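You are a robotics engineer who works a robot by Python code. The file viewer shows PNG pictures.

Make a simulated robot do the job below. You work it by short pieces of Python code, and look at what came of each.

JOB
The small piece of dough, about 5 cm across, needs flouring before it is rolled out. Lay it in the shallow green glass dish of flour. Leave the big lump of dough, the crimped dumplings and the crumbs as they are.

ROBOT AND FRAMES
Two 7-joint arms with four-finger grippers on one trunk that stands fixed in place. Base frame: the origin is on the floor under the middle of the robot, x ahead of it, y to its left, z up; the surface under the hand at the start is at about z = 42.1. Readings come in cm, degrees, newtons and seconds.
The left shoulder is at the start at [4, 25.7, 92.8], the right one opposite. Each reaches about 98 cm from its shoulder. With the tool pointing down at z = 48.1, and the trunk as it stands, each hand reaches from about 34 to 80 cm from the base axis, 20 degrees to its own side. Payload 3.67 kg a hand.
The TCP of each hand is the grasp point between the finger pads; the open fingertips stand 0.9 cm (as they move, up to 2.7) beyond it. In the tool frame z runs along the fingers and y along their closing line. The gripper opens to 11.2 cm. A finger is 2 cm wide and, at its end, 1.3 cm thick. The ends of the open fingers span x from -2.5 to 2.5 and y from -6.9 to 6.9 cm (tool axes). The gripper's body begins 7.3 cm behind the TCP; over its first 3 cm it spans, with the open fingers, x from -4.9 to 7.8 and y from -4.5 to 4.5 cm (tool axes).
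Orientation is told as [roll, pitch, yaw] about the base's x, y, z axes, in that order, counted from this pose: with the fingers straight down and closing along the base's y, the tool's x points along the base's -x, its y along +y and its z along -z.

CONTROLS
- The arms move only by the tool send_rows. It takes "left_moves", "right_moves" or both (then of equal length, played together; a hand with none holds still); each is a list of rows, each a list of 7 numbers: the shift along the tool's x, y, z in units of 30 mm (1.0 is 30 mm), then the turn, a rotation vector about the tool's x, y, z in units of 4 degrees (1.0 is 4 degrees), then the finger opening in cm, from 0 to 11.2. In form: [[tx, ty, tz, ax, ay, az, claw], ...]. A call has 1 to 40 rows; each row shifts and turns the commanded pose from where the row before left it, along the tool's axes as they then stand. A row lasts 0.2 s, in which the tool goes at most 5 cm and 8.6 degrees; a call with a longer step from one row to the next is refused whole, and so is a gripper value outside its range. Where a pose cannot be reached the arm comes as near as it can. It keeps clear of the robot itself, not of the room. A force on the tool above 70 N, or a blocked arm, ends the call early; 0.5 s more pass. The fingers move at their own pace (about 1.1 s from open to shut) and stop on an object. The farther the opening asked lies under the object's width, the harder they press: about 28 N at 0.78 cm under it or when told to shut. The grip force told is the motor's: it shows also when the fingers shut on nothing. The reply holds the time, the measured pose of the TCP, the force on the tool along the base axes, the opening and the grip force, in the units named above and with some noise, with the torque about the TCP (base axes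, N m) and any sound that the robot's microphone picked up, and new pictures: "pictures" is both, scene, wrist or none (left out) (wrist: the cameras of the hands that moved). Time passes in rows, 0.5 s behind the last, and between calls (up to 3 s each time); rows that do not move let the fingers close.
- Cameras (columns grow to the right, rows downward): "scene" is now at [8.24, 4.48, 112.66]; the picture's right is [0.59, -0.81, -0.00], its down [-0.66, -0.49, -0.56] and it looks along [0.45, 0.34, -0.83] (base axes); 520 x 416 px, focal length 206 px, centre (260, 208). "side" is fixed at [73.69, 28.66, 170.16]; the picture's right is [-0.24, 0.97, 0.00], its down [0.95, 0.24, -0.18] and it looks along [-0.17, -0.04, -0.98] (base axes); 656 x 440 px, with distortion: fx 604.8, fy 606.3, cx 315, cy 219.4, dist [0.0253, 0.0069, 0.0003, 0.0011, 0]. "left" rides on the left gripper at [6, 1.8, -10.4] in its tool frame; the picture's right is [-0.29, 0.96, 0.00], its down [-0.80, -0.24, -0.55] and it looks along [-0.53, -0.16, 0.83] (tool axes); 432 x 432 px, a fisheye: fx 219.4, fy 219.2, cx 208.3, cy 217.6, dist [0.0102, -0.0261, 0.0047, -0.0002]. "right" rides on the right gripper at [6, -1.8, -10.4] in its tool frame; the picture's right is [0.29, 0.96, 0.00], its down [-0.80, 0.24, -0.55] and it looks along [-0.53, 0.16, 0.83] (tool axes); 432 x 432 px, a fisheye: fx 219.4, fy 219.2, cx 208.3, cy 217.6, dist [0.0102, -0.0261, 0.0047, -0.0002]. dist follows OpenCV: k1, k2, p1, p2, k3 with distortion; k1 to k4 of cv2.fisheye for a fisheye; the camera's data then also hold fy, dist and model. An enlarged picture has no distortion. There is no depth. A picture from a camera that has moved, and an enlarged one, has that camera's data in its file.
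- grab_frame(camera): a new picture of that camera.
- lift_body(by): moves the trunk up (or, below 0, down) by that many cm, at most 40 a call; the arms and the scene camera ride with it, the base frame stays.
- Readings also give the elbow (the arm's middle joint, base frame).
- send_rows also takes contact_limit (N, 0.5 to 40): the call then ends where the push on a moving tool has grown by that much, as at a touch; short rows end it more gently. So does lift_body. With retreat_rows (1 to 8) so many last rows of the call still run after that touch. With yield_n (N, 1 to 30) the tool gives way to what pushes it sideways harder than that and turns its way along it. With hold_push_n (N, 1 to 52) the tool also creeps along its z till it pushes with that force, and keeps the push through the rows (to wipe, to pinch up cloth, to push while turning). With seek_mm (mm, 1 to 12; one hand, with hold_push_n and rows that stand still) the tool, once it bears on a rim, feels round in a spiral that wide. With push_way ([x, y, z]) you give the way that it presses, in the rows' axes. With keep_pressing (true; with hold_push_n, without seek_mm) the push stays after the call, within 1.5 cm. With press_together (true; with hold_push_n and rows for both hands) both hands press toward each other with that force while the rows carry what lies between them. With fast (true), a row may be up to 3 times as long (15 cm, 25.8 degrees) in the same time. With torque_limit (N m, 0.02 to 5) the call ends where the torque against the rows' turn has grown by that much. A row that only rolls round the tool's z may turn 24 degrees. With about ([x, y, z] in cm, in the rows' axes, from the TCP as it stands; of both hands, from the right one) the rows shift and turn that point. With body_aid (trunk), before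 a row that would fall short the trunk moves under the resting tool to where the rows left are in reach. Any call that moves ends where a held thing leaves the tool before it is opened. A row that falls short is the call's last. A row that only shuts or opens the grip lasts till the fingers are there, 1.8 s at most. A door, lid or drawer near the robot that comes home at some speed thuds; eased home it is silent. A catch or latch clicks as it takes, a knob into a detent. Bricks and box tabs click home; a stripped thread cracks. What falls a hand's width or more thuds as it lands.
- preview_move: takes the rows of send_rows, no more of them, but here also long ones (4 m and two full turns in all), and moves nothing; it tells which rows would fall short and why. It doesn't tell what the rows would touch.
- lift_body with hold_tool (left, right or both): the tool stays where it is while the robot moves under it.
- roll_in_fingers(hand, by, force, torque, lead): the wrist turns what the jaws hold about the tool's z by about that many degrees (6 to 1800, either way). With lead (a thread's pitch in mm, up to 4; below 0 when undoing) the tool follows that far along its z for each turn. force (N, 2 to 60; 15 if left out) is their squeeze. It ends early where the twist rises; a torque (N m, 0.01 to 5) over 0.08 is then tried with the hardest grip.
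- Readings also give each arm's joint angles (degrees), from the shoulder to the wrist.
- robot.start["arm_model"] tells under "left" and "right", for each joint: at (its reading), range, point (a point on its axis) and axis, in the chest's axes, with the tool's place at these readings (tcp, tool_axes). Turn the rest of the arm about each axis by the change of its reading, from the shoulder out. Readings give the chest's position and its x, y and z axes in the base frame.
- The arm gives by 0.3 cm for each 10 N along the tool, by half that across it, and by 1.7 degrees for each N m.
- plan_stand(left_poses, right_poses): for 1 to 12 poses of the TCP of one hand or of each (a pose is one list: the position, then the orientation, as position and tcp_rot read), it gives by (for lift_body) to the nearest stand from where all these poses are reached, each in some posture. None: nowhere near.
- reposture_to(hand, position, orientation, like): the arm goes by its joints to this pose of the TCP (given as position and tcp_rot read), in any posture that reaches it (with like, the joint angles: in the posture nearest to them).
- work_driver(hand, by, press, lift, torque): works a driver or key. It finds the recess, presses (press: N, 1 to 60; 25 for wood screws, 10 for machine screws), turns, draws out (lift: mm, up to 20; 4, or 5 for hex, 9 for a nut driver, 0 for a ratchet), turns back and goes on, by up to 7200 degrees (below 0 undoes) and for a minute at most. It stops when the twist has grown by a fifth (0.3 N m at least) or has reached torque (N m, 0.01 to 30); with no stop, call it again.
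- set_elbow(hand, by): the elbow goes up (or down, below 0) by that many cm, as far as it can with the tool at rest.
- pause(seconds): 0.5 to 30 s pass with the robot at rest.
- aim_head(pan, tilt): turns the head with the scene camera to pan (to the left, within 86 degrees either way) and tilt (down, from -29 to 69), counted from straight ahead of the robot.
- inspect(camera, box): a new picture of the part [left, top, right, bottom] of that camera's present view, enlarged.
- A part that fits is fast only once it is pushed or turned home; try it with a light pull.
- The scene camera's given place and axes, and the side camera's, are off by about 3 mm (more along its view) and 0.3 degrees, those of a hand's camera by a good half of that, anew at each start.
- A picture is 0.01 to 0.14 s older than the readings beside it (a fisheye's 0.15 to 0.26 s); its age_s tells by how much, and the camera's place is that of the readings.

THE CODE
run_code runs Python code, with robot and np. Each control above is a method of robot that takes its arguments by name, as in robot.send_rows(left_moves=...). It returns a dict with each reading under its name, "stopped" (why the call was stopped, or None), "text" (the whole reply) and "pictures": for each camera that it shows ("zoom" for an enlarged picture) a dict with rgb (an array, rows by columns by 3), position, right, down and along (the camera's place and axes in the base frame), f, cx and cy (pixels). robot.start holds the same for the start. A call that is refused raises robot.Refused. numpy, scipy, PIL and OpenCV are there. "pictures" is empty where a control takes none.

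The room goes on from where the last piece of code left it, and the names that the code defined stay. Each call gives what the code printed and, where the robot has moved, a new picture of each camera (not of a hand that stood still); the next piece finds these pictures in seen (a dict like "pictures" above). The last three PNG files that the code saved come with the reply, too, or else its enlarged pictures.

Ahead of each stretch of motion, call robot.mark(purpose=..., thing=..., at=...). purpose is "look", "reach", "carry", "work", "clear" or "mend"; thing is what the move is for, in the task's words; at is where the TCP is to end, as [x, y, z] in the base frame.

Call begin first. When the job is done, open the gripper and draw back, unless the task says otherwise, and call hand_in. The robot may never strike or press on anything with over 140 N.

Request:
begin()

```text
The code runs in /workdir/runs/start0.
t: 0.0
left_position: [46.26, 53.02, 71.15]
left_tcp_rot: [0.0, 0.0, 0.1]
left_ft_force: [-0.2, 0.2, -0.7]
left_ft_torque: [0.01, 0.02, 0.02]
left_finger_gap: 11.18
left_finger_force: 0.0
left_joint angles: [-8.6, 84.8, 13.1, 107.2, 86.3, -95.7, 16.1]
left_elbow: [6.81, 60.6, 89.91]
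right_position: [50.61, -4.16, 68.65]
right_tcp_rot: [0.0, 0.1, -0.1]
right_ft_force: [-0.7, 0.8, 0.3]
right_ft_torque: [0.01, 0.02, 0.01]
right_finger_gap: 11.21
right_finger_force: 0.0
right_joint angles: [63.5, 27.1, -63.4, 105.2, 69.7, -108.3, 69.3]
right_elbow: [33.9, -39.1, 79.75]
trunk travel left (down, up): [-4.9, 46.5]
chest position: [0.25, 0.13, 92.69]
chest axes: [[1.0, 0.0, -0.004], [0.0, 1.0, -0.0018], [0.004, 0.0018, 1.0]]
head pan, tilt: [36.4, 55.4]
at 0 s; pictures: scene, right, left, side
```

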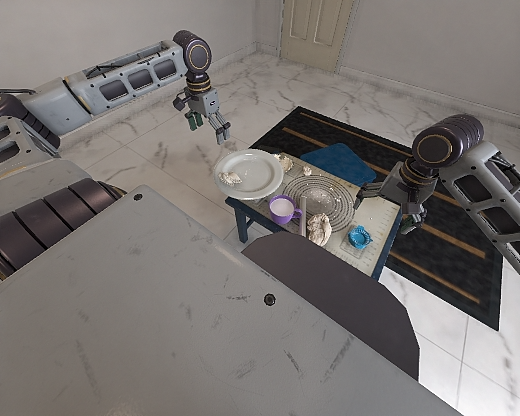

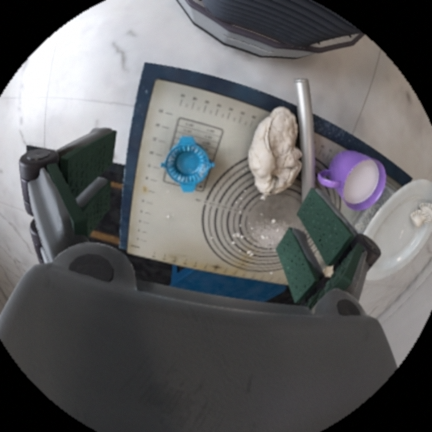

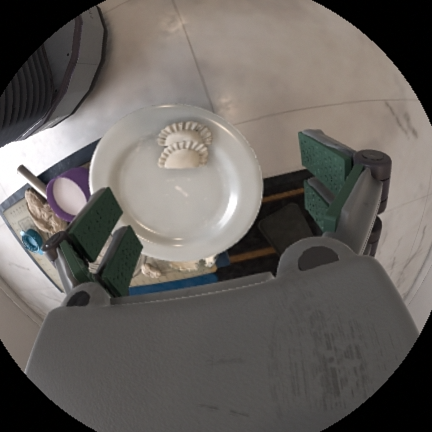

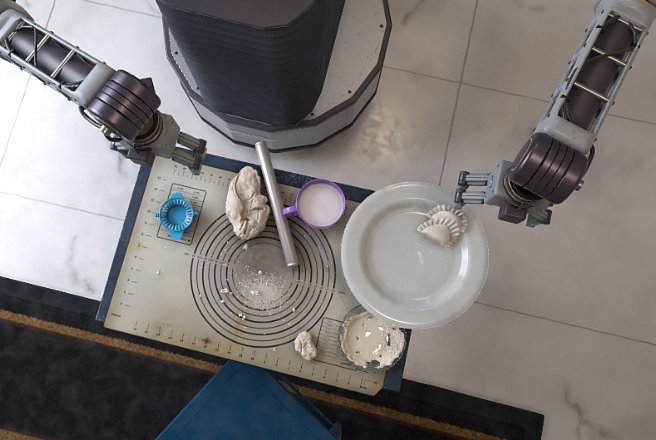

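```python
from PIL import Image
r=robot.inspect(camera="side", box=[280,280,430,400]); zs=r['pictures']['zoom']; print({k:v for k,v in zs.items() if k!='rgb'}, zs['rgb'].shape)
r=robot.inspect(camera="scene", box=[260,135,335,195]); zc=r['pictures']['zoom']; print({k:v for k,v in zc.items() if k!='rgb'}, zc['rgb'].shape)
r=robot.inspect(camera="side", box=[90,130,500,410]); zs2=r['pictures']['zoom']
print(robot.start.keys())
```

```text
{'position': array([ 73.69,  28.66, 170.16]), 'right': array([-0.242 ,  0.9703,  0.    ]), 'down': array([ 0.9547,  0.2381, -0.1783]), 'along': array([-0.173 , -0.0431, -0.984 ]), 'f': 2248.6, 'cx': 179.6, 'cy': -224.3, 'age_s': 0.033} (444, 656, 3)
{'position': array([  8.24,   4.48, 112.66]), 'right': array([ 0.5933, -0.805 , -0.0009]), 'down': array([-0.6648, -0.4894, -0.5643]), 'along': array([ 0.4538,  0.3354, -0.8256]), 'f': 1426.8, 'cx': 0.0, 'cy': 506.1, 'age_s': 0.042} (416, 520, 3)
dict_keys(['stopped', 'text', 't', 'left_position', 'left_tcp_rot', 'left_ft_force', 'left_ft_torque', 'left_finger_gap', 'left_finger_force', 'left_joint angles', 'left_elbow', 'right_position', 'right_tcp_rot', 'right_ft_force', 'right_ft_torque', 'right_finger_gap', 'right_finger_force', 'right_joint angles', 'right_elbow', 'trunk travel left (down, up)', 'chest position', 'chest axes', 'head pan, tilt', 'pictures', 'arm_model'])
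at 0 s; pictures: 002_zoom.png, 003_zoom.png, 004_zoom.png
```

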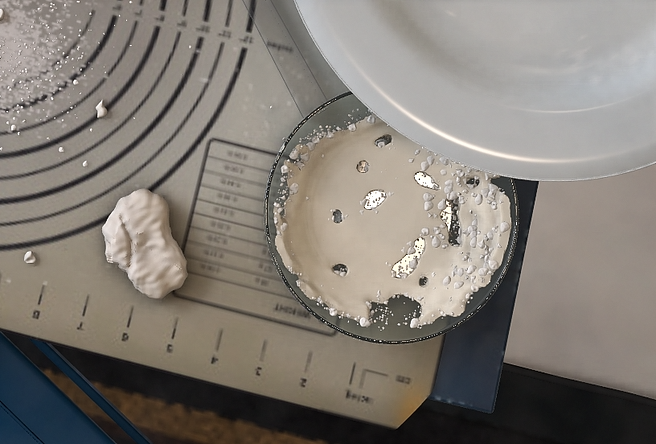

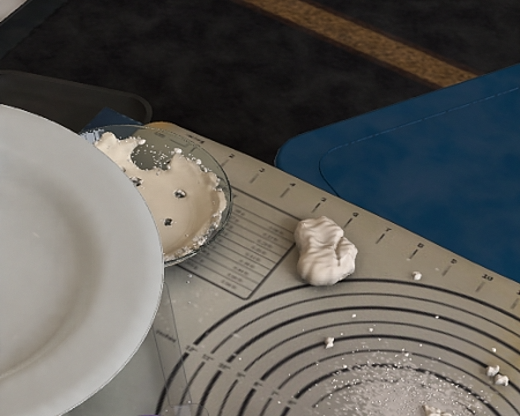

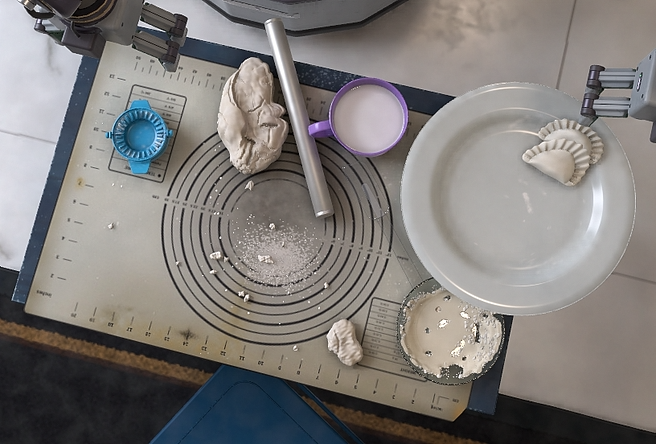

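```python
import cv2
def ray(p,u,v):
    if 'dist' in p and p.get('dist') is not None:
        K=np.array([[p['f'],0,p['cx']],[0,p.get('fy',p['f']),p['cy']],[0,0,1.]])
        pt=np.array([[[u,v]]],float)
        if 'fish' in str(p.get('model')):
            x,y=cv2.fisheye.undistortPoints(pt,K,np.array(p['dist'],float))[0,0]
        else:
            x,y=cv2.undistortPoints(pt,K,np.array(p['dist'],float))[0,0]
    else:
        x=(u-p['cx'])/p['f'];y=(v-p['cy'])/p['f']
    d=np.array(p['right'])*x+np.array(p['down'])*y+np.array(p['along'])
    return np.array(p['position'],float),d/np.linalg.norm(d)
def onz(p,u,v,z):
    o,d=ray(p,u,v);return o+d*(z-o[2])/d[2]
def tri(*rs):
    A=np.zeros((3,3));b=np.zeros(3)
    for o,d in rs:
        M=np.eye(3)-np.outer(d,d);A+=M;b+=M@o
    x=np.linalg.solve(A,b)
    return x,[np.linalg.norm(np.cross(x-o,d)) for o,d in rs]
def proj(p,X):
    v=np.asarray(X,float)-np.array(p['position'])
    z=v@np.array(p['along'])
    return np.stack([p['cx']+p['f']*(v@np.array(p['right']))/z,p['cy']+p['f']*(v@np.array(p['down']))/z],-1)
np.set_printoptions(precision=2,suppress=True)
print('dough',tri(ray(zs,145,243),ray(zc,325,250)))
print('crumb',tri(ray(zs,101,109),ray(zc,330,342)))
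print('crumb',tri(ray(zs,30,257),ray(zc,417,275)))
print('hole',tri(ray(zs,340,269),ray(zc,180,194)),tri(ray(zs,337,215),ray(zc,168,222)))
r=robot.inspect(camera="side", box=[285,325,325,365]); zs3=r['pictures']['zoom']
r=robot.inspect(camera="scene", box=[205,130,325,230]); zc2=r['pictures']['zoom']
r=robot.inspect(camera="left", box=[100,220,240,310]); zl=r['pictures']['zoom']
```

```text
dough (array([77.3 , 27.72, 42.07]), [np.float64(0.14057012719958373), np.float64(0.14057012719960085)])
crumb (array([70.7 , 23.52, 41.53]), [np.float64(0.1813817621360811), np.float64(0.18138176213608104)])
crumb (array([79.61, 21.7 , 41.4 ]), [np.float64(0.1935758840648129), np.float64(0.19357588406481013)])
hole (array([76.03, 38.6 , 42.08]), [np.float64(0.14576993571393093), np.float64(0.14576993571393465)]) (array([73.2 , 37.77, 42.09]), [np.float64(0.15952968131069975), np.float64(0.15952968131071696)])
at 0 s; pictures: 005_zoom.png, 006_zoom.png, 007_zoom.png
```

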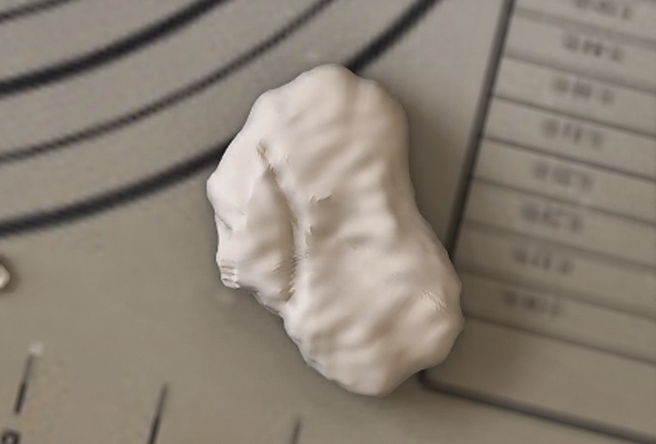

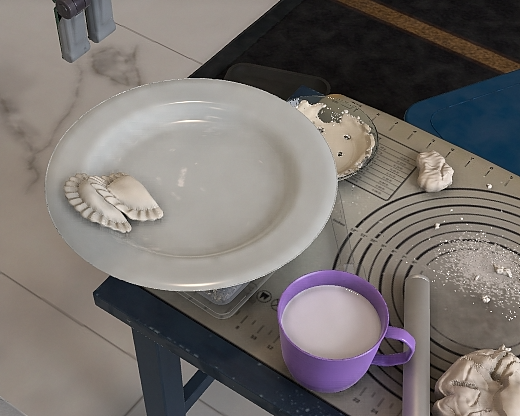

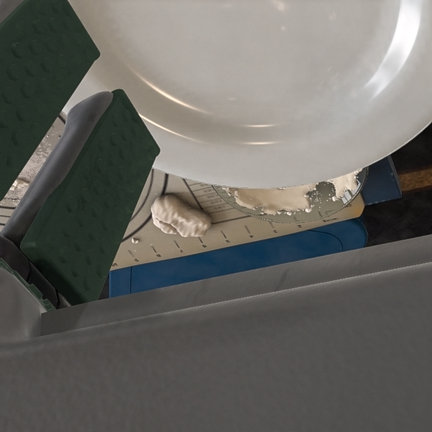

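```python
from scipy.optimize import least_squares
def fitcirc(sets,x0):
    def res(x):
        out=[]
        for p,pts in sets:
            for u,v in pts:
                X=onz(p,u,v,x[2]); out.append(np.hypot(X[0]-x[0],X[1]-x[1])-x[3])
        return out
    s=least_squares(res,x0);return s.x,np.array(s.fun)
plate=fitcirc([(zs2,[(400,195),(520,81),(636,198),(518,315)]),(zs,[(294,0),(350,91),(430,152),(540,181),(655,160)]),(zc2,[(45,185),(200,78),(338,185),(190,291)]),(zc,[(0,104),(163,265),(60,414),(82,134)])],[55,42,52,13]);print(plate)
dish=fitcirc([(zs,[(265,215),(393,344),(520,215),(349,93),(303,307),(484,305)]),(zc,[(232,200),(120,125),(165,266),(200,148)])],[74,40,45,7]);print(dish)
for z in (42,43,44):
    print(z,[onz(zs3,u,v,z)[:2] for u,v in [(333,65),(405,110),(415,205),(462,290),(455,350),(375,394),(305,360),(222,280),(207,185),(255,100)]])
print(tri(ray(zs,145,243),ray(zc,325,250),ray(zl,181,216)))
print(tri(ray(zs,30,257),ray(zc,417,275),ray(zl,135,240)))
print(tri(ray(zs,30,257),ray(zl,135,240)))
print('corner',tri(ray(zs,210,140),ray(zc,246,298)))
r=robot.inspect(camera="scene", box=[295,160,320,182]); zc3=r['pictures']['zoom']
r=robot.inspect(camera="left", box=[135,255,170,285]); zl3=r['pictures']['zoom']
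r=robot.inspect(camera="right", box=[300,240,360,300]); zr3=r['pictures']['zoom']
print(robot.start['arm_model'])
```

```text
(array([54.48, 44.42, 50.21, 14.67]), array([ 0.22,  0.18,  0.01,  0.  ,  0.12,  0.16,  0.17,  0.08, -0.13,
        0.06, -0.05, -0.12, -0.12, -0.16, -0.23, -0.22,  0.04]))
(array([72.43, 40.53, 43.72,  6.99]), array([ 0.12,  0.01, -0.02,  0.02,  0.15, -0.07, -0.18,  0.13, -0.03,
       -0.14]))
42 [array([74.47, 26.8 ]), array([74.95, 28.31]), array([76.58, 28.91]), array([77.87, 30.13]), array([78.96, 30.27]), array([80.09, 29.02]), array([79.81, 27.61]), array([78.77, 25.76]), array([77.17, 25.07]), array([75.45, 25.55])]
43 [array([74.47, 26.82]), array([74.94, 28.31]), array([76.56, 28.91]), array([77.84, 30.12]), array([78.92, 30.25]), array([80.04, 29.02]), array([79.76, 27.62]), array([78.73, 25.79]), array([77.14, 25.09]), array([75.43, 25.57])]
44 [array([74.46, 26.83]), array([74.93, 28.31]), array([76.54, 28.9 ]), array([77.81, 30.11]), array([78.88, 30.24]), array([79.99, 29.02]), array([79.71, 27.63]), array([78.7 , 25.81]), array([77.11, 25.12]), array([75.42, 25.6 ])]
(array([77.3 , 27.71, 42.22]), [np.float64(0.12467569555348477), np.float64(0.18961216315718346), np.float64(0.11055137779943684)])
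(array([79.51, 21.63, 41.8 ]), [np.float64(0.16916431492604092), np.float64(0.32649768308033783), np.float64(0.19226633635034882)])
(array([79.63, 21.53, 41.92]), [np.float64(0.026290041952898004), np.float64(0.026290041952894708)])
corner (array([70.87, 29.95, 41.45]), [np.float64(0.21266376808733672), np.float64(0.2126637680873232)])
{'left': {'at': [-8.58, 84.8, 13.12, 107.2, 86.3, -95.66, 16.06], 'range': [[-66.0, 170.0], [-23.0, 147.0], [-147.0, 147.0], [2.0, 144.0], [-164.0, 164.0], [-115.0, 115.0], [-172.0, 172.0]], 'point': [[3.63, 17.94, 0.14], [3.63, 25.48, 0.15], [3.49, 35.99, -0.77], [6.39, 60.56, -2.67], [19.52, 60.14, -1.52], [45.49, 52.67, 1.31], [45.53, 52.68, -4.19]], 'axis': [[0.0, -1.0, -0.0018], [0.9894, 0.0003, -0.1454], [0.0132, -0.9961, 0.0878], [0.0835, -0.0864, -0.9928], [-0.9558, 0.2751, -0.1043], [-0.2761, -0.9611, -0.0047], [-0.0068, -0.0029, 1.0]], 'slides': [False, False, False, False, False, False, False], 'tcp': [45.64, 52.73, -20.84], 'tool_axes': [[-1.0, -0.0006, -0.0068], [-0.0007, 1.0, 0.0029], [0.0068, 0.0029, -1.0]]}, 'right': {'at': [63.49, 27.07, -63.41, 105.2, 69.75, -108.29, 69.26], 'range': [[-66.0, 170.0], [-23.0, 147.0], [-147.0, 147.0], [2.0, 144.0], [-164.0, 164.0], [-115.0, 115.0], [-172.0, 172.0]], 'point': [[3.63, -18.28, 0.07], [3.63, -25.82, 0.06], [12.05, -30.62, -4.11], [33.51, -39.22, -13.11], [40.76, -28.62, -10.08], [49.83, -4.52, -1.43], [49.87, -4.51, -6.93]], 'axis': [[0.0, -1.0, -0.0018], [-0.4428, 0.0016, -0.8966], [0.7984, -0.4544, -0.3951], [0.2133, -0.4002, 0.8912], [0.3342, 0.8871, 0.3184], [0.9351, -0.3543, 0.0055], [0.0069, 0.0026, -1.0]], 'slides': [False, False, False, False, False, False, False], 'tcp': [49.99, -4.46, -23.58], 'tool_axes': [[-1.0, 0.0001, -0.0069], [0.0001, 1.0, 0.0026], [0.0069, 0.0026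, -1.0]]}}
at 0 s; pictures: 008_zoom.png, 009_zoom.png, 010_zoom.png
```

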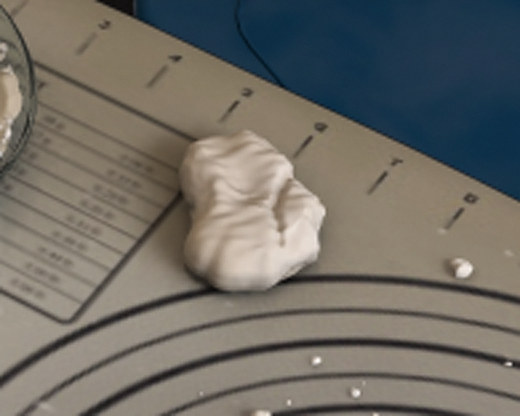

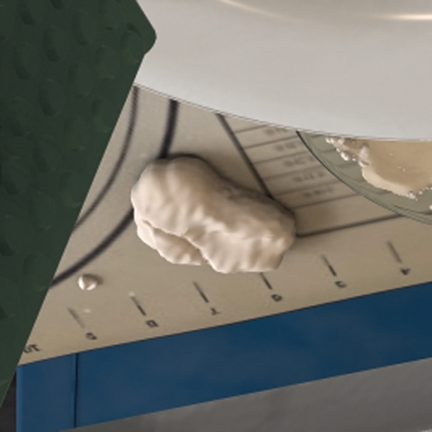

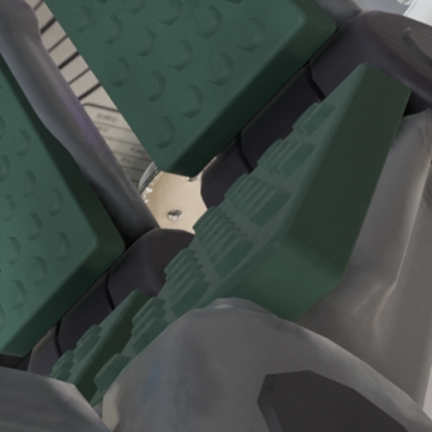

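```python
r=robot.inspect(camera="scene", box=[150,60,260,150]); g1=r['pictures']['zoom']
r=robot.inspect(camera="side", box=[100,100,220,190]); g2=r['pictures']['zoom']
r=robot.inspect(camera="scene", box=[345,150,455,245]); g3=r['pictures']['zoom']
for p in (0,-5,-8,-10,-12,-15,-20):
    try:
        print(p, robot.plan_stand(left_poses=[[77.3,27.7,44.3,0,p,28]])['text'], '|', robot.plan_stand(left_poses=[[74,40,45,0,p,70]])['text'])
    except Exception as e: print(p,e)
```

```text
0 by: None | by: None
-5 by: None | by: None
-8 by: None | by: None
-10 by: None | by: None
-12 by: None | by: None
-15 by: None | by: None
-20 by: None | by: None
at 0 s; pictures: scene, side, 011_zoom.png, 012_zoom.png, 013_zoom.png
```

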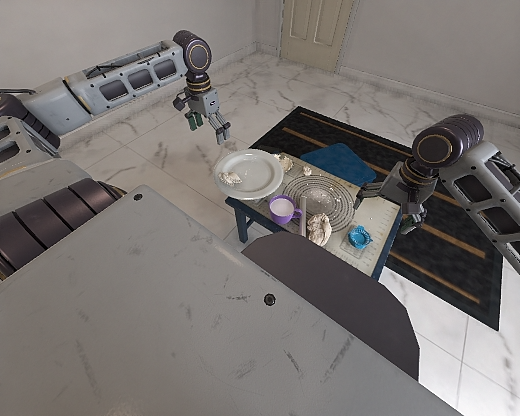

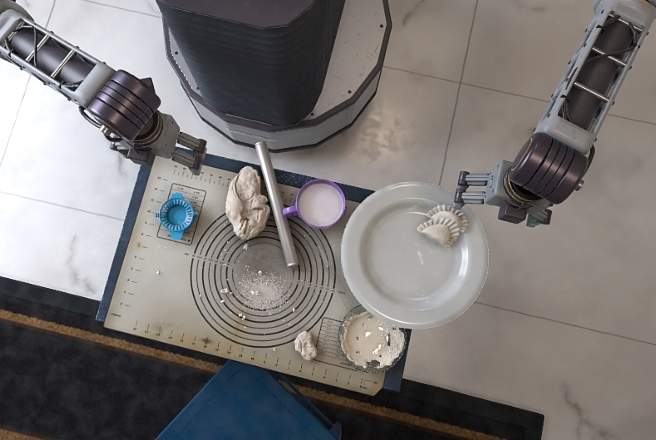

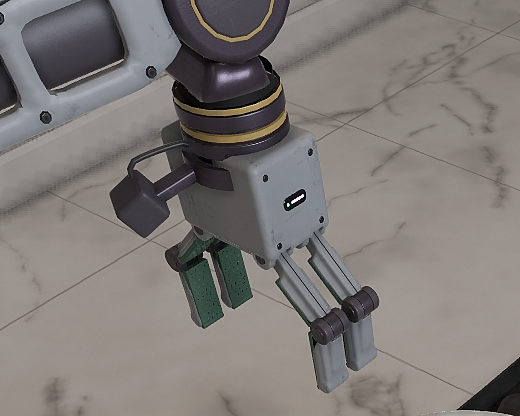

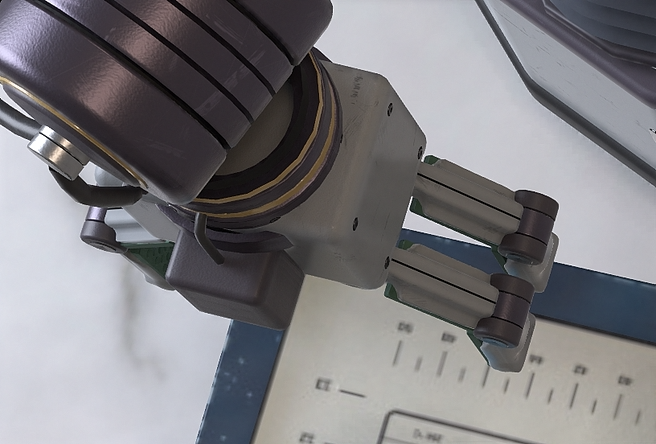

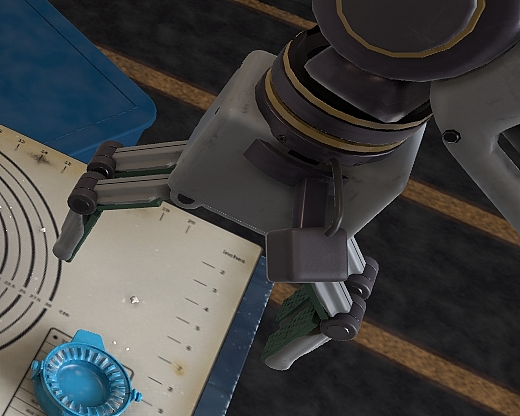

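```python
from scipy.spatial.transform import Rotation as Rot, Slerp
R0=np.diag([-1.,1,-1])
def RM(rpy): return Rot.from_euler('xyz',rpy,degrees=True).as_matrix()@R0
def RPY(R): return Rot.from_matrix(R@R0).as_euler('xyz',degrees=True)
def rows_from(p0,Rs,poses):
    rows=[];p=np.array(p0,float);R=Rs
    for q,Q,g in poses:
        t=R.T@(np.array(q)-p)/3.0
        a=Rot.from_matrix(R.T@Q).as_rotvec(degrees=True)/4
        rows.append([*map(float,t),*map(float,a),float(g)]);p=np.array(q,float);R=Q
    return rows
P0=np.array(robot.start['left_position']);RS=RM(robot.start['left_tcp_rot'])
for p in (0,-10,-15,-20,-25,-30,-35):
    r=robot.preview_move(left_moves=rows_from(P0,RS,[([77.3,27.7,44.3],RM([0,p,28]),7)]))
    print(p,r['text'])
    print('   ',robot.plan_stand(left_poses=[[77.3,27.7,44.3,0,p,28]])['text'])
```

```text
0 left hand would fall short: row 1 (row 1: the arm is stretched; short by 3.0 cm and 2.0 degrees; no clear posture reaches the last pose from here; it does with the tool turned by [14.0, -27.0, 0.0] degrees about the base axes; with body_aid the robot looks for a place from which the rows are in reach)
    by: None
-10 every row is in reach
    by: None
-15 every row is in reach
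    by: None
-20 every row is in reach
    by: None
-25 every row is in reach
    by: 0.0
-30 every row is in reach
    by: 0.0
-35 every row is in reach
    by: 0.0
at 0 s; pictures: scene, side
```

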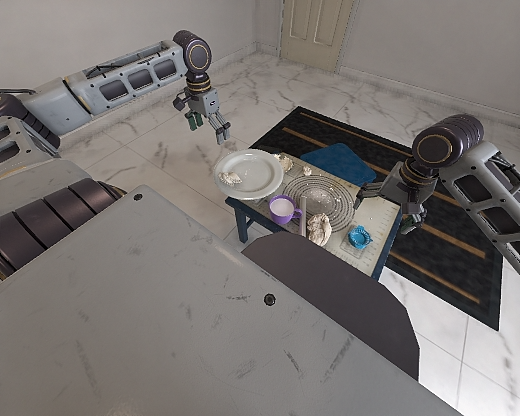

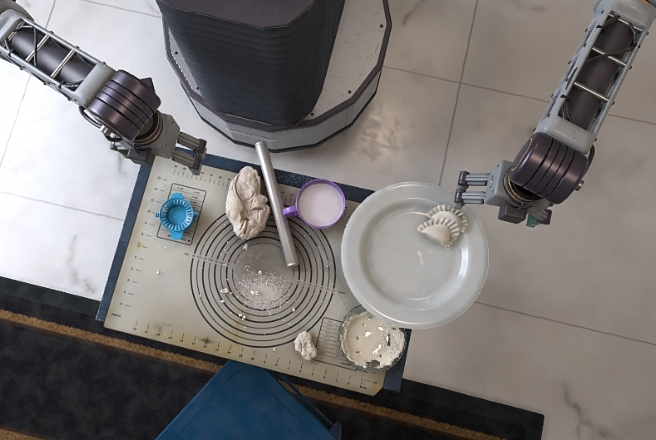

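```python
for p in (-6,-8,-9):
    print(p,robot.preview_move(left_moves=rows_from(P0,RS,[([77.5,27.8,44.0],RM([0,p,28]),7)]))['text'])
def boxpts(x0,x1,y0,y1,z0,z1,n=9):
    return np.stack(np.meshgrid(np.linspace(x0,x1,n),np.linspace(y0,y1,n),np.linspace(z0,z1,n)),-1).reshape(-1,3)
def clear(P,R,g):
    parts={'bbox':boxpts(-4.9,7.8,-4.5,4.5,-10.3,-7.3),'body':boxpts(-3.2,3.2,-4.5,4.5,-14,-7.3),'cam':boxpts(4.3,8.6,0,4,-13,-9),'fing':boxpts(-2.8,2.8,-g/2-2,g/2+2,-7.3,2.6)}
    out={}
    for k,v in parts.items():
        W=np.array(P)+v@R.T
        dr=np.maximum(np.hypot(W[:,0]-54.48,W[:,1]-44.42)-14.85,0)
        dz=np.maximum(np.maximum(W[:,2]-50.8,49.5-W[:,2]),0)
        out[k]=round(float(np.hypot(dr,dz).min()),2)
    return out
for P in ([73.5,40.2,45.0],[74,40,45.0]):
  for yaw in (0,15,28,45,60,75):
    R=RM([0,-10,yaw])
    print(P,yaw,clear(P,R,5.5),robot.preview_move(left_moves=rows_from(P0,RS,[([77.3,27.7,44.3],RM([0,-10,28]),7),(P,R,7)]))['text'][:110])
print(clear([77.3,27.7,44.3],RM([0,-10,28]),7))
```

```text
-6 left hand would fall short: row 1 (row 1: the arm is stretched; short by 0.9 cm and 1.0 degrees; no clear posture reaches the last pose from here; it does with the tool turned by [14.0, -27.0, 0.0] degrees about the base axes; with body_aid the robot looks for a place from which the rows are in reach)
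-8 every row is in reach
-9 every row is in reach
[73.5, 40.2, 45.0] 0 {'bbox': 0.03, 'body': 0.83, 'cam': 1.57, 'fing': 0.37} every row is in reach
[73.5, 40.2, 45.0] 15 {'bbox': 0.03, 'body': 0.83, 'cam': 1.57, 'fing': 0.0} every row is in reach
[73.5, 40.2, 45.0] 28 {'bbox': 0.03, 'body': 0.83, 'cam': 1.57, 'fing': 0.0} every row is in reach
[73.5, 40.2, 45.0] 45 {'bbox': 0.03, 'body': 0.83, 'cam': 1.57, 'fing': 0.0} every row is in reach
[73.5, 40.2, 45.0] 60 {'bbox': 0.03, 'body': 0.83, 'cam': 1.6, 'fing': 0.0} every row is in reach
[73.5, 40.2, 45.0] 75 {'bbox': 1.0, 'body': 0.99, 'cam': 2.7, 'fing': 0.0} every row is in reach
[74, 40, 45.0] 0 {'bbox': 0.03, 'body': 0.87, 'cam': 1.57, 'fing': 0.86} every row is in reach
[74, 40, 45.0] 15 {'bbox': 0.03, 'body': 0.83, 'cam': 1.57, 'fing': 0.0} every row is in reach
[74, 40, 45.0] 28 {'bbox': 0.03, 'body': 0.83, 'cam': 1.57, 'fing': 0.0} every row is in reach
[74, 40, 45.0] 45 {'bbox': 0.03, 'body': 0.83, 'cam': 1.57, 'fing': 0.0} every row is in reach
[74, 40, 45.0] 60 {'bbox': 0.08, 'body': 0.83, 'cam': 1.77, 'fing': 0.0} every row is in reach
[74, 40, 45.0] 75 {'bbox': 1.35, 'body': 1.33, 'cam': 3.01, 'fing': 0.4} every row is in reach
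{'bbox': 6.37, 'body': 7.56, 'cam': 6.8, 'fing': 6.78}
at 0 s; pictures: scene, side
```

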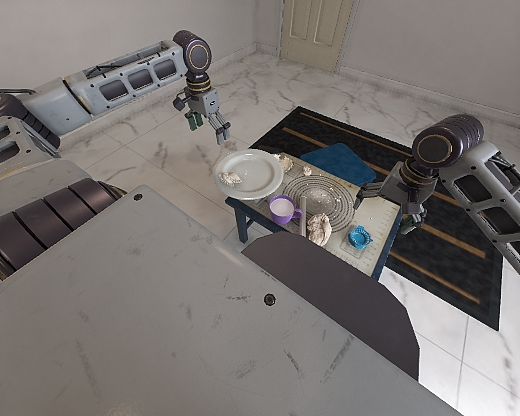

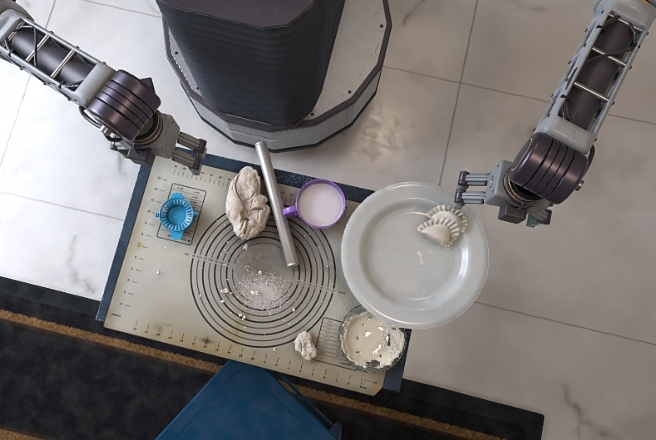

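```python
out=np.array([onz(zs3,u,v,42.7)[:2] for u,v in [(333,65),(375,83),(405,110),(410,160),(415,205),(440,245),(462,290),(465,325),(445,358),(410,378),(375,394),(340,385),(305,360),(283,318),(250,292),(222,280),(215,230),(207,185),(230,145),(255,100),(295,80)]])
for yaw in (20,24,28,32):
    a=np.radians(yaw);ex=np.array([np.cos(a),np.sin(a)]);ey=np.array([-np.sin(a),np.cos(a)])
    u=out@ex;v=out@ey
    print(yaw,np.ptp(u),np.ptp(v),ex*(u.max()+u.min())/2+ey*(v.max()+v.min())/2)
robot.mark(purpose="reach",thing="small piece of dough",at=[77.3,27.7,44.6])
r=robot.lift_body(by=-4.5);print(r['text'])
def bez(C,s):
    C=[np.array(c,float) for c in C]
    while len(C)>1: C=[a*(1-s)+b*s for a,b in zip(C[:-1],C[1:])]
    return C[0]
def path(C,Ra,Rb,ga,gb,n,rot=(0,1)):
    ss=np.linspace(0,1,400);pts=np.array([bez(C,s) for s in ss]);L=np.r_[0,np.cumsum(np.linalg.norm(np.diff(pts,axis=0),axis=1))]
    sl=Slerp([0,1],Rot.from_matrix([Ra,Rb]));res=[]
    for i in range(1,n+1):
        t=i/n;e=t*t*(3-2*t)
        s=np.interp(e*L[-1],L,ss);k=float(np.clip((e-rot[0])/(rot[1]-rot[0]),0,1))
        res.append((bez(C,s),sl(k).as_matrix(),ga+(gb-ga)*e))
    return res
P=np.array(r['left_position']);R=RM(r['left_tcp_rot'])
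RG=RM([0,-9,28]);G=np.array([77.3,27.7,44.6]);PRE=G-RG[:,2]*6.0
poses=path([P,[62,39,67],PRE-RG[:,2]*13,PRE],R,RG,11.2,6.4,18)
print([min(clear(q,Q,g).values()) for q,Q,g in poses])
rows=rows_from(P,R,poses)
pv=robot.preview_move(left_moves=rows)['text'];print(pv)
if 'every row' in pv and min(min(clear(q,Q,g).values()) for q,Q,g in poses)>3:
    r=robot.send_rows(left_moves=rows,pictures='both');print(r['text']);print(PRE)
```

```text
20 6.004009127979415 4.492391491603837 [77.39 27.56]
24 6.000776498999116 4.33066539477188 [77.42 27.56]
28 5.968308690111627 4.254090549115116 [77.47 27.51]
32 5.906763881218211 4.161667237563794 [77.53 27.48]
t: 1.2
left_position: [46.08, 52.86, 66.89]
left_tcp_rot: [-0.1, 0.0, 0.1]
left_ft_force: [-0.6, 0.5, 0.4]
left_ft_torque: [0.01, -0.03, -0.03]
left_finger_gap: 11.18
left_finger_force: 0.0
left_joint angles: [-8.1, 84.8, 12.5, 107.1, 86.3, -95.6, 16.1]
left_elbow: [6.56, 60.5, 85.78]
right_position: [50.52, -4.09, 64.41]
right_tcp_rot: [0.0, 0.1, -0.1]
right_ft_force: [-0.4, 0.6, 0.1]
right_ft_torque: [0.01, 0.01, 0.0]
right_finger_gap: 11.21
right_finger_force: 0.0
right_joint angles: [63.4, 27.0, -63.4, 105.2, 69.6, -108.3, 69.2]
right_elbow: [33.72, -38.96, 75.29]
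trunk travel left (down, up): [-0.4, 51.0]
chest position: [0.22, 0.16, 88.39]
chest axes: [[1.0, 0.0, -0.0038], [0.0, 1.0, -0.0017], [0.0038, 0.0017, 1.0]]
head pan, tilt: [36.4, 55.4]
[13.49, 13.48, 13.43, 13.34, 13.18, 12.91, 12.51, 11.92, 11.12, 10.06, 8.66, 6.91, 5.82, 5.83, 6.49, 6.95, 7.1, 7.12]
left hand would fall short: row 12, 13, 14, 15, 16, 17 (row 12: joint 1, 2 at its end (1 is at the shoulder); short by 1.4 cm and 1.0 degrees; another posture of the arm reaches the last pose; with body_aid the robot looks for a place from which the rows are in reach)
at 1 s; pictures: scene, right, left, side
```

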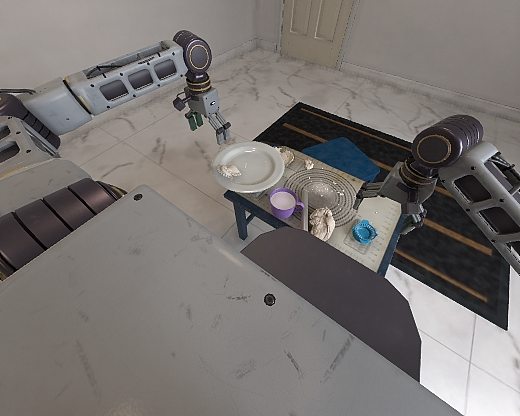

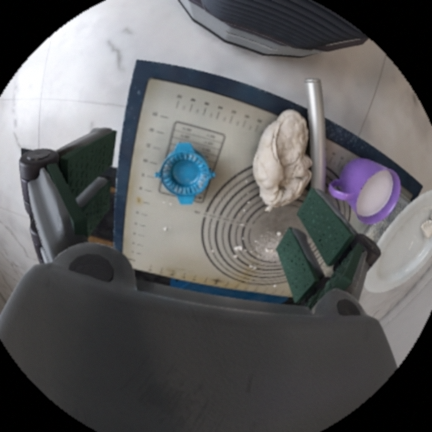

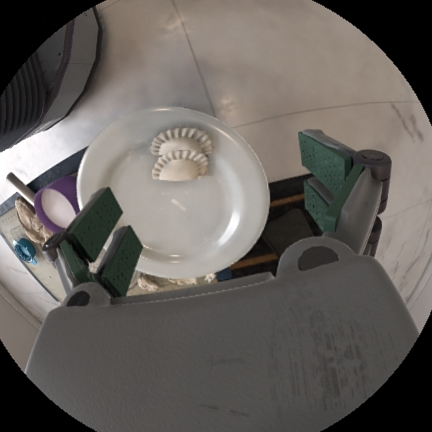

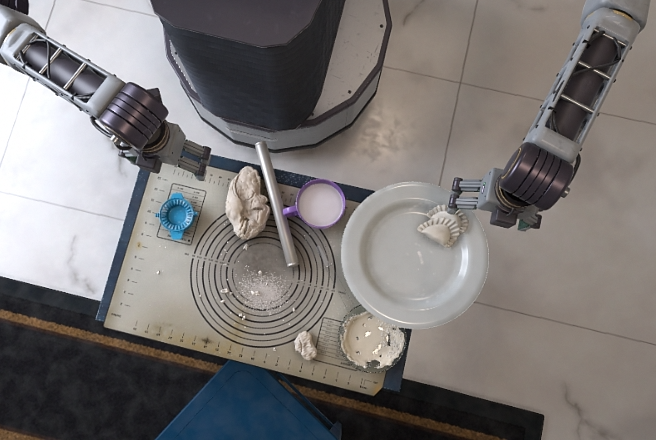

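```python
G=np.array([77.4,27.55,44.6]);PRE=G-RG[:,2]*6.0
RP=RM([0,-5,0]);PL=np.array([73.8,40.2,45.0])
tail=[(G,RG,6.4),(G+[0,0,3],RG,4),(G+[0,1,5],RG,4),(PL+[2,-6,5],RM([0,-7,14]),4),(PL+[0.5,0,4],RP,4),(PL,RP,4),(PL+[1,0,5],RP,5),(PL+[1,0,12],RP,5)]
cands={
 'a':[P,[60,40,61],PRE-RG[:,2]*8,PRE],
 'b':[P,[52,38,60],PRE-RG[:,2]*7+[-3,0,0],PRE],
 'c':[P,[62,48,60],PRE-RG[:,2]*8+[0,2,0],PRE],
 'd':[P,[50,48,58],PRE-RG[:,2]*9+[-1,1,0],PRE],
 'e':[P,[50,34,63],PRE-RG[:,2]*6+[-5,0,0],PRE],
}
for k,C in cands.items():
    poses=path(C,R,RG,11.2,6.4,18)
    print(k,min(min(clear(q,Q,g).values()) for q,Q,g in poses),robot.preview_move(left_moves=rows_from(P,R,poses+tail))['text'])
```

```text
a 3.26 left hand would fall short: row 12, 13, 14, 15, 16, 17, 18, 19, 20, 21, 22, 23, 24, 25, 26 (row 12: joint 1, 2 at its end (1 is at the shoulder); short by 0.8 cm and 0.0 degrees; another posture of the arm reaches the last pose; with body_aid the robot looks for a place from which the rows are in reach)
b 1.91 left hand would fall short: row 13, 14, 15, 16, 17, 18, 19, 20, 21, 22, 23, 24, 25, 26 (row 13: joint 1, 2 at its end (1 is at the shoulder); short by 3.1 cm and 2.0 degrees; another posture of the arm reaches the last pose; with body_aid the robot looks for a place from which the rows are in reach)
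c 2.65 left hand would fall short: row 12, 13, 14, 15, 16, 17, 18, 19, 20, 21, 22, 23, 24, 25, 26 (row 12: joint 1, 2 at its end (1 is at the shoulder); short by 1.8 cm and 1.0 degrees; another posture of the arm reaches the last pose; with body_aid the robot looks for a place from which the rows are in reach)
d 2.07 left hand would fall short: row 12, 13, 14, 15, 16, 17, 18, 19, 20, 21, 22, 23, 24, 25, 26 (row 12: joint 1, 2 at its end (1 is at the shoulder); short by 0.5 cm and 0.0 degrees; another posture of the arm reaches the last pose; with body_aid the robot looks for a place from which the rows are in reach)
e 1.8 left hand would fall short: row 13, 14, 15, 16, 17, 18, 19, 20, 21, 22, 23, 24, 25, 26 (row 13: joint 1, 2 at its end (1 is at the shoulder); short by 2.8 cm and 2.0 degrees; another posture of the arm reaches the last pose; with body_aid the robot looks for a place from which the rows are in reach)
at 1 s; pictures: scene, side
```

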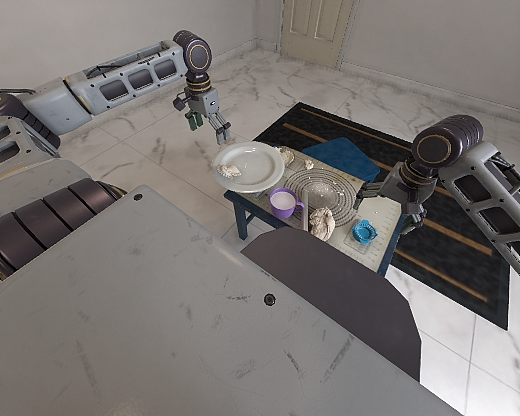

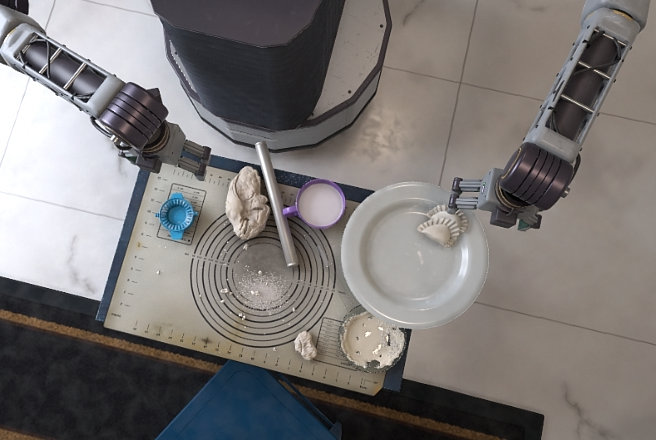

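```python
AM=robot.start['arm_model']['left']
CH=np.array(r['chest position']);CA=np.array(r['chest axes']).T
def fk(q,full=False):
    T=np.eye(4);pts=[]
    for i in range(7):
        a=np.array(AM['axis'][i]);a=a/np.linalg.norm(a);p=np.array(AM['point'][i])
        pts.append(CH+CA@(T[:3,:3]@p+T[:3,3]))
        Ri=Rot.from_rotvec(a*np.radians(q[i]-AM['at'][i])).as_matrix()
        Ti=np.eye(4);Ti[:3,:3]=Ri;Ti[:3,3]=p-Ri@p;T=T@Ti
    pos=CH+CA@(T[:3,:3]@np.array(AM['tcp'])+T[:3,3]);Rr=CA@T[:3,:3]@np.array(AM['tool_axes']).T
    return (pos,Rr,pts) if full else (pos,Rr)
q0=np.array(r['left_joint angles']);print(fk(q0)[0],RPY(fk(q0)[1]))
lo,hi=np.array(AM['range']).T
def ik(p,Q,qs,w=0.003):
    def res(q):
        a,b=fk(q);return np.r_[a-p,Rot.from_matrix(b@Q.T).as_rotvec(degrees=True)*0.5,(q-qs)*w]
    s=least_squares(res,np.clip(qs,lo+1,hi-1),bounds=(lo,hi));return s.x,np.linalg.norm(s.fun[:6])
for qs in ([60,20,-60,40,80,-85,10],[50,20,-30,40,40,-85,10],[70,20,-90,40,90,-85,10]):
    q1,e=ik(PRE,RG,np.array(qs,float));print(q1,e,fk(q1,True)[2][3])
    for t in np.linspace(0,1,9):
        a,b=fk(q0+(q1-q0)*t);print('   ',a,RPY(b),min(clear(a,b,11.2).values()))
tests={}
tests['one']=[(PRE,RG,6.4)]
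tests['line']=path([P,PRE],R,RG,11.2,6.4,18)
tests['in']=path([P,[44,35,64],[72,26,62],PRE],R,RG,11.2,6.4,18)
tests['down']=path([P,[46,50,55],[72,26,60],PRE],R,RG,11.2,6.4,18)
tests['out']=path([P,[66,55,61],[76,36,60],PRE],R,RG,11.2,6.4,18)
for k,ps in tests.items():
    print(k,min(min(clear(q,Q,g).values()) for q,Q,g in ps),robot.preview_move(left_moves=rows_from(P,R,ps+tail))['text'][:200])
```

```text
[45.79 52.87 67.18] [ 0.04 -0.08  0.12]
[ 67.13  22.96 -66.08  46.95  58.16 -79.92  49.31] 0.0017247464646552915 [35.25 36.64 76.66]
    [45.79 52.87 67.18] [ 0.04 -0.08  0.12] 13.77
    [47.68 54.97 62.3 ] [-5.41 -0.53 11.08] 8.59
    [50.27 54.6  56.89] [-9.85  1.07 19.32] 2.83
    [53.68 51.9  51.83] [-12.52   3.51  24.79] 0.0
    [57.75 47.39 47.87] [-13.2    5.47  27.87] 0.0
    [62.22 41.86 45.52] [-11.94   5.87  29.19] 0.0
    [66.88 36.17 45.05] [-9.02  3.89 29.37] 0.0
    [71.65 31.1  46.64] [-4.87 -0.99 28.88] 0.0
    [76.57 27.11 50.53] [-0. -9. 28.] 5.1
[ 56.06  13.87 -32.32  46.96  28.16 -88.32  40.33] 0.0009327313375348452 [34.04 32.39 71.47]
    [45.79 52.87 67.18] [ 0.04 -0.08  0.12] 13.77
    [48.2  56.69 63.68] [-3.16 -3.32 11.28] 10.13
    [50.89 58.28 59.15] [-6.4  -4.05 20.44] 5.46
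    [54.26 57.35 54.36] [-8.72 -3.17 27.12] 0.51
    [58.38 54.02 50.17] [-9.67 -1.77 31.22] 0.0
    [63.04 48.7  47.34] [-9.16 -0.94 32.94] 0.0
    [67.87 41.99 46.34] [-7.29 -1.52 32.69] 0.0
    [72.49 34.59 47.4 ] [-4.2  -4.1  30.91] 0.0
    [76.57 27.11 50.53] [-0. -9. 28.] 5.1
[ 76.92  24.88 -89.81  46.95  77.61 -72.43  52.44] 0.0021466202777539484 [36.24 37.5  80.97]
    [45.79 52.87 67.18] [ 0.04 -0.08  0.12] 13.77
    [47.43 53.62 61.27] [-7.44  1.05 10.69] 7.17
    [49.96 51.65 55.21] [-13.17   4.21  18.12] 0.24
    [53.29 47.44 49.92] [-16.42   7.86  22.63] 0.0
    [57.13 41.9  46.03] [-16.96  10.5   24.99] 0.0
    [61.25 36.17 43.86] [-14.92  10.88  26.16] 0.0
    [65.68 31.37 43.6 ] [-10.82   8.09  26.87] 0.0
    [70.72 28.27 45.59] [-5.5   1.54 27.48] 0.0
    [76.57 27.11 50.53] [ 0. -9. 28.] 5.1
one 7.29 every row is in reach
line 0.0 left hand would fall short: row 12, 13, 14, 15, 16, 17, 18, 19, 20, 21, 22, 23, 24, 25, 26 (row 12: joint 1, 2 at its end (1 is at the shoulder); short by 0.8 cm and 0.0 degrees; another posture of th
in 3.84 left hand would fall short: row 13, 14, 15, 16, 17, 18, 19, 20, 21, 22, 23, 24, 25, 26 (row 13: joint 1, 2 at its end (1 is at the shoulder); short by 3.0 cm and 2.0 degrees; another posture of the ar
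down 1.6 left hand would fall short: row 13, 14, 15, 16, 17, 18, 19, 20, 21, 22, 23, 24, 25, 26 (row 13: joint 1, 2 at its end (1 is at the shoulder); short by 3.2 cm and 2.0 degrees; another posture of the ar
out 2.92 left hand would fall short: row 11, 12, 13, 14, 15, 16, 17, 18, 19, 20, 21, 22, 23, 24, 25, 26 (row 11: joint 1, 2 at its end (1 is at the shoulder); short by 1.0 cm and 1.0 degrees; another posture o
at 1 s; pictures: scene, side
```

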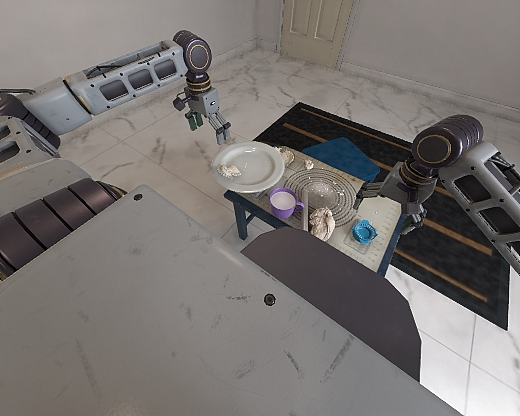

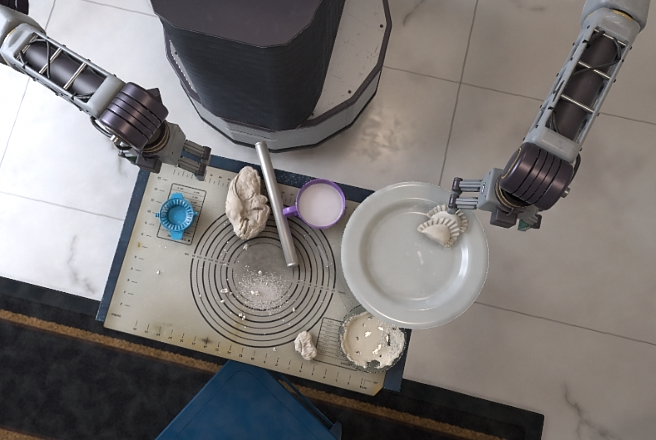

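```python
def path2(C,Ra,Rb,ga,gb,w,rot=(0,1)):
    ss=np.linspace(0,1,400);pts=np.array([bez(C,s) for s in ss]);L=np.r_[0,np.cumsum(np.linalg.norm(np.diff(pts,axis=0),axis=1))]
    sl=Slerp([0,1],Rot.from_matrix([Ra,Rb]));res=[]
    for e in np.cumsum(w)/np.sum(w):
        e=min(float(e),1.0)
        s=np.interp(e*L[-1],L,ss);k=float(np.clip((e-rot[0])/(rot[1]-rot[0]),0,1))
        res.append((bez(C,s),sl(k).as_matrix(),ga+(gb-ga)*e))
    return res
Cs={'hi':[P,[62,39,67],PRE-RG[:,2]*13,PRE],'mid':[P,[60,40,62],PRE-RG[:,2]*10,PRE],'dn':[P,[54,45,60],PRE-RG[:,2]*12,PRE]}
Ws={'u10':[1]*10,'u11e':[1]*9+[.8,.55,.3],'e':[.6]+[1]*9+[.8,.55,.3],'u14':[1]*14,'u20':[1]*20,'u30':[1]*30}
for k,C in Cs.items():
  for j,w in Ws.items():
    ps=path2(C,R,RG,11.2,6.4,w);rw=rows_from(P,R,ps+tail)
    print(k,j,round(max(np.linalg.norm(x[:3]) for x in rw[:len(ps)])*3,1),min(min(clear(q,Q,g).values()) for q,Q,g in ps),robot.preview_move(left_moves=rw)['text'][:150])
```

```text
hi u10 4.7 5.99 left hand would fall short: row 8, 9, 10, 11, 12, 13, 14, 15, 16, 17, 18 (row 8: joint 1, 2 at its end (1 is at the shoulder); short by 4.3 cm and 3.0
hi u11e 4.4 5.83 left hand would fall short: row 8, 9, 10, 11, 12, 13, 14, 15, 16, 17, 18, 19, 20 (row 8: joint 1, 2 at its end (1 is at the shoulder); short by 2.0 cm
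hi e 4.2 5.85 left hand would fall short: row 9, 10, 11, 12, 13, 14, 15, 16, 17, 18, 19, 20, 21 (row 9: joint 1, 2 at its end (1 is at the shoulder); short by 2.6 c
hi u14 3.4 5.87 left hand would fall short: row 11, 12, 13, 14, 15, 16, 17, 18, 19, 20, 21, 22 (row 11: joint 1, 2 at its end (1 is at the shoulder); short by 3.6 cm 
hi u20 2.4 5.84 left hand would fall short: row 15, 16, 17, 18, 19, 20, 21, 22, 23, 24, 25, 26, 27, 28 (row 15: joint 1, 2 at its end (1 is at the shoulder); short by
hi u30 1.6 5.83 left hand would fall short: row 22, 23, 24, 25, 26, 27, 28, 29, 30, 31, 32, 33, 34, 35, 36, 37, 38 (row 22: joint 1, 2 at its end (1 is at the shoulde
mid u10 4.5 4.16 left hand would fall short: row 8, 9, 10, 11, 12, 13, 14, 15, 16, 17, 18 (row 8: joint 1, 2 at its end (1 is at the shoulder); short by 3.6 cm and 2.0
mid u11e 4.2 4.48 left hand would fall short: row 8, 9, 10, 11, 12, 13, 14, 15, 16, 17, 18, 19, 20 (row 8: joint 1, 2 at its end (1 is at the shoulder); short by 1.4 cm
mid e 4.0 4.5 left hand would fall short: row 9, 10, 11, 12, 13, 14, 15, 16, 17, 18, 19, 20, 21 (row 9: joint 1, 2 at its end (1 is at the shoulder); short by 2.1 c
mid u14 3.2 4.23 left hand would fall short: row 11, 12, 13, 14, 15, 16, 17, 18, 19, 20, 21, 22 (row 11: joint 1, 2 at its end (1 is at the shoulder); short by 3.1 cm 
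mid u20 2.3 4.16 left hand would fall short: row 15, 16, 17, 18, 19, 20, 21, 22, 23, 24, 25, 26, 27, 28 (row 15: joint 1, 2 at its end (1 is at the shoulder); short by
mid u30 1.5 4.16 left hand would fall short: row 22, 23, 24, 25, 26, 27, 28, 29, 30, 31, 32, 33, 34, 35, 36, 37, 38 (row 22: joint 1, 2 at its end (1 is at the shoulde
dn u10 4.5 3.98 left hand would fall short: row 8, 9, 10, 11, 12, 13, 14, 15, 16, 17, 18 (row 8: joint 1, 2 at its end (1 is at the shoulder); short by 3.6 cm and 2.0
dn u11e 4.2 4.39 left hand would fall short: row 8, 9, 10, 11, 12, 13, 14, 15, 16, 17, 18, 19, 20 (row 8: joint 1, 2 at its end (1 is at the shoulder); short by 1.4 cm
dn e 4.0 4.27 left hand would fall short: row 9, 10, 11, 12, 13, 14, 15, 16, 17, 18, 19, 20, 21 (row 9: joint 1, 2 at its end (1 is at the shoulder); short by 2.0 c
dn u14 3.2 4.03 left hand would fall short: row 11, 12, 13, 14, 15, 16, 17, 18, 19, 20, 21, 22 (row 11: joint 1, 2 at its end (1 is at the shoulder); short by 3.0 cm 
dn u20 2.3 3.98 left hand would fall short: row 15, 16, 17, 18, 19, 20, 21, 22, 23, 24, 25, 26, 27, 28 (row 15: joint 1, 2 at its end (1 is at the shoulder); short by
dn u30 1.5 3.98 left hand would fall short: row 22, 23, 24, 25, 26, 27, 28, 29, 30, 31, 32, 33, 34, 35, 36, 37, 38 (row 22: joint 1, 2 at its end (1 is at the shoulde
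at 1 s; pictures: scene, side
```

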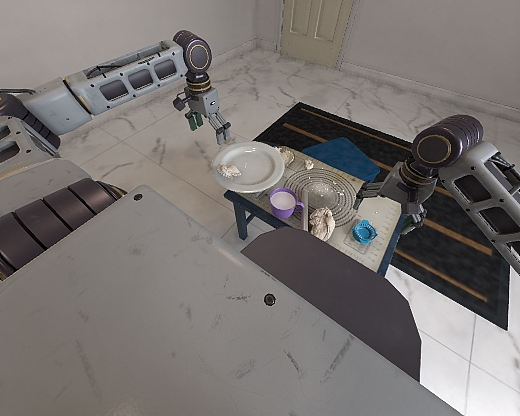

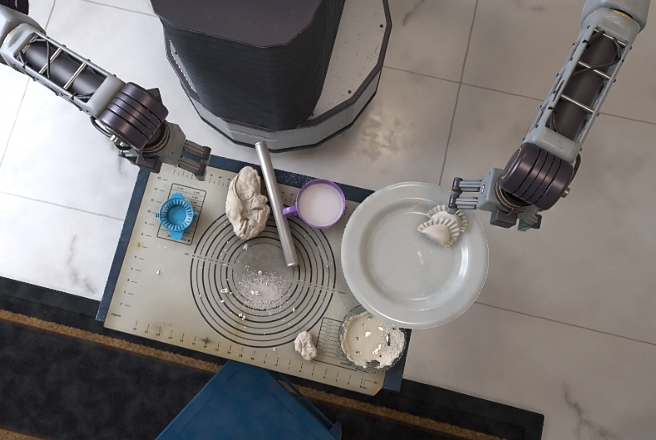

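```python
robot.mark(purpose="reach",thing="small piece of dough",at=[float(v) for v in G])
r=robot.set_elbow(hand="left",by=-9);print(r['text'])
P=np.array(r['left_position']);R=RM(r['left_tcp_rot'])
poses=path([P,[61,40,64],PRE-RG[:,2]*12,PRE],R,RG,11.2,6.4,17)
cl=min(min(clear(q,Q,g).values()) for q,Q,g in poses);print(cl)
pv=robot.preview_move(left_moves=rows_from(P,R,poses+tail))['text'];print(pv)
if 'every row' in pv and cl>3:
    r=robot.send_rows(left_moves=rows_from(P,R,poses),pictures='both');print(r['text']);print(PRE)
```

```text
t: 2.6
left_position: [46.2, 53.03, 66.68]
left_tcp_rot: [-0.2, 0.1, 0.0]
left_ft_force: [0.0, 0.7, 0.8]
left_ft_torque: [0.0, -0.03, 0.0]
left_finger_gap: 11.18
left_finger_force: 0.1
left_joint angles: [4.5, 69.7, 9.8, 107.2, 74.1, -109.0, 13.6]
left_elbow: [7.98, 58.76, 77.36]
right_position: [50.51, -4.07, 64.33]
right_tcp_rot: [0.0, 0.1, -0.1]
right_ft_force: [-1.0, -0.2, -0.3]
right_ft_torque: [0.0, 0.03, -0.01]
right_finger_gap: 11.21
right_finger_force: 0.1
right_joint angles: [63.4, 27.0, -63.4, 105.1, 69.6, -108.3, 69.2]
right_elbow: [33.72, -38.96, 75.29]
trunk travel left (down, up): [-0.4, 51.0]
chest position: [0.24, 0.17, 88.37]
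chest axes: [[1.0, 0.0, -0.0041], [0.0, 1.0, -0.0019], [0.0041, 0.0019, 1.0]]
head pan, tilt: [36.4, 55.4]
5.24
every row is in reach
t: 6.9
left_position: [76.2, 26.94, 50.88]
left_tcp_rot: [0.1, -9.2, 27.7]
left_ft_force: [-0.3, -0.6, -0.3]
left_ft_torque: [-0.01, 0.01, -0.01]
left_finger_gap: 6.49
left_finger_force: 0.2
left_joint angles: [59.2, 20.6, -47.0, 51.8, 42.0, -87.0, 46.5]
left_elbow: [33.97, 36.05, 73.18]
right_position: [50.51, -4.12, 64.32]
right_tcp_rot: [0.0, 0.1, -0.1]
right_ft_force: [-0.1, -0.7, -0.2]
right_ft_torque: [-0.03, -0.02, 0.01]
right_finger_gap: 11.21
right_finger_force: 0.0
right_joint angles: [63.5, 26.9, -63.3, 105.3, 69.7, -108.5, 69.4]
right_elbow: [33.77, -39.05, 75.27]
left joints allow a turn about the tool's z of: [220.0, -140.0]
trunk travel left (down, up): [-0.4, 51.0]
chest position: [0.53, 0.09, 88.36]
chest axes: [[1.0, 0.0, -0.0053], [0.0, 1.0, -0.0005], [0.0053, 0.0005, 1.0]]
head pan, tilt: [36.4, 55.4]
[76.57 27.11 50.53]
at 7 s; pictures: scene, left, side
```

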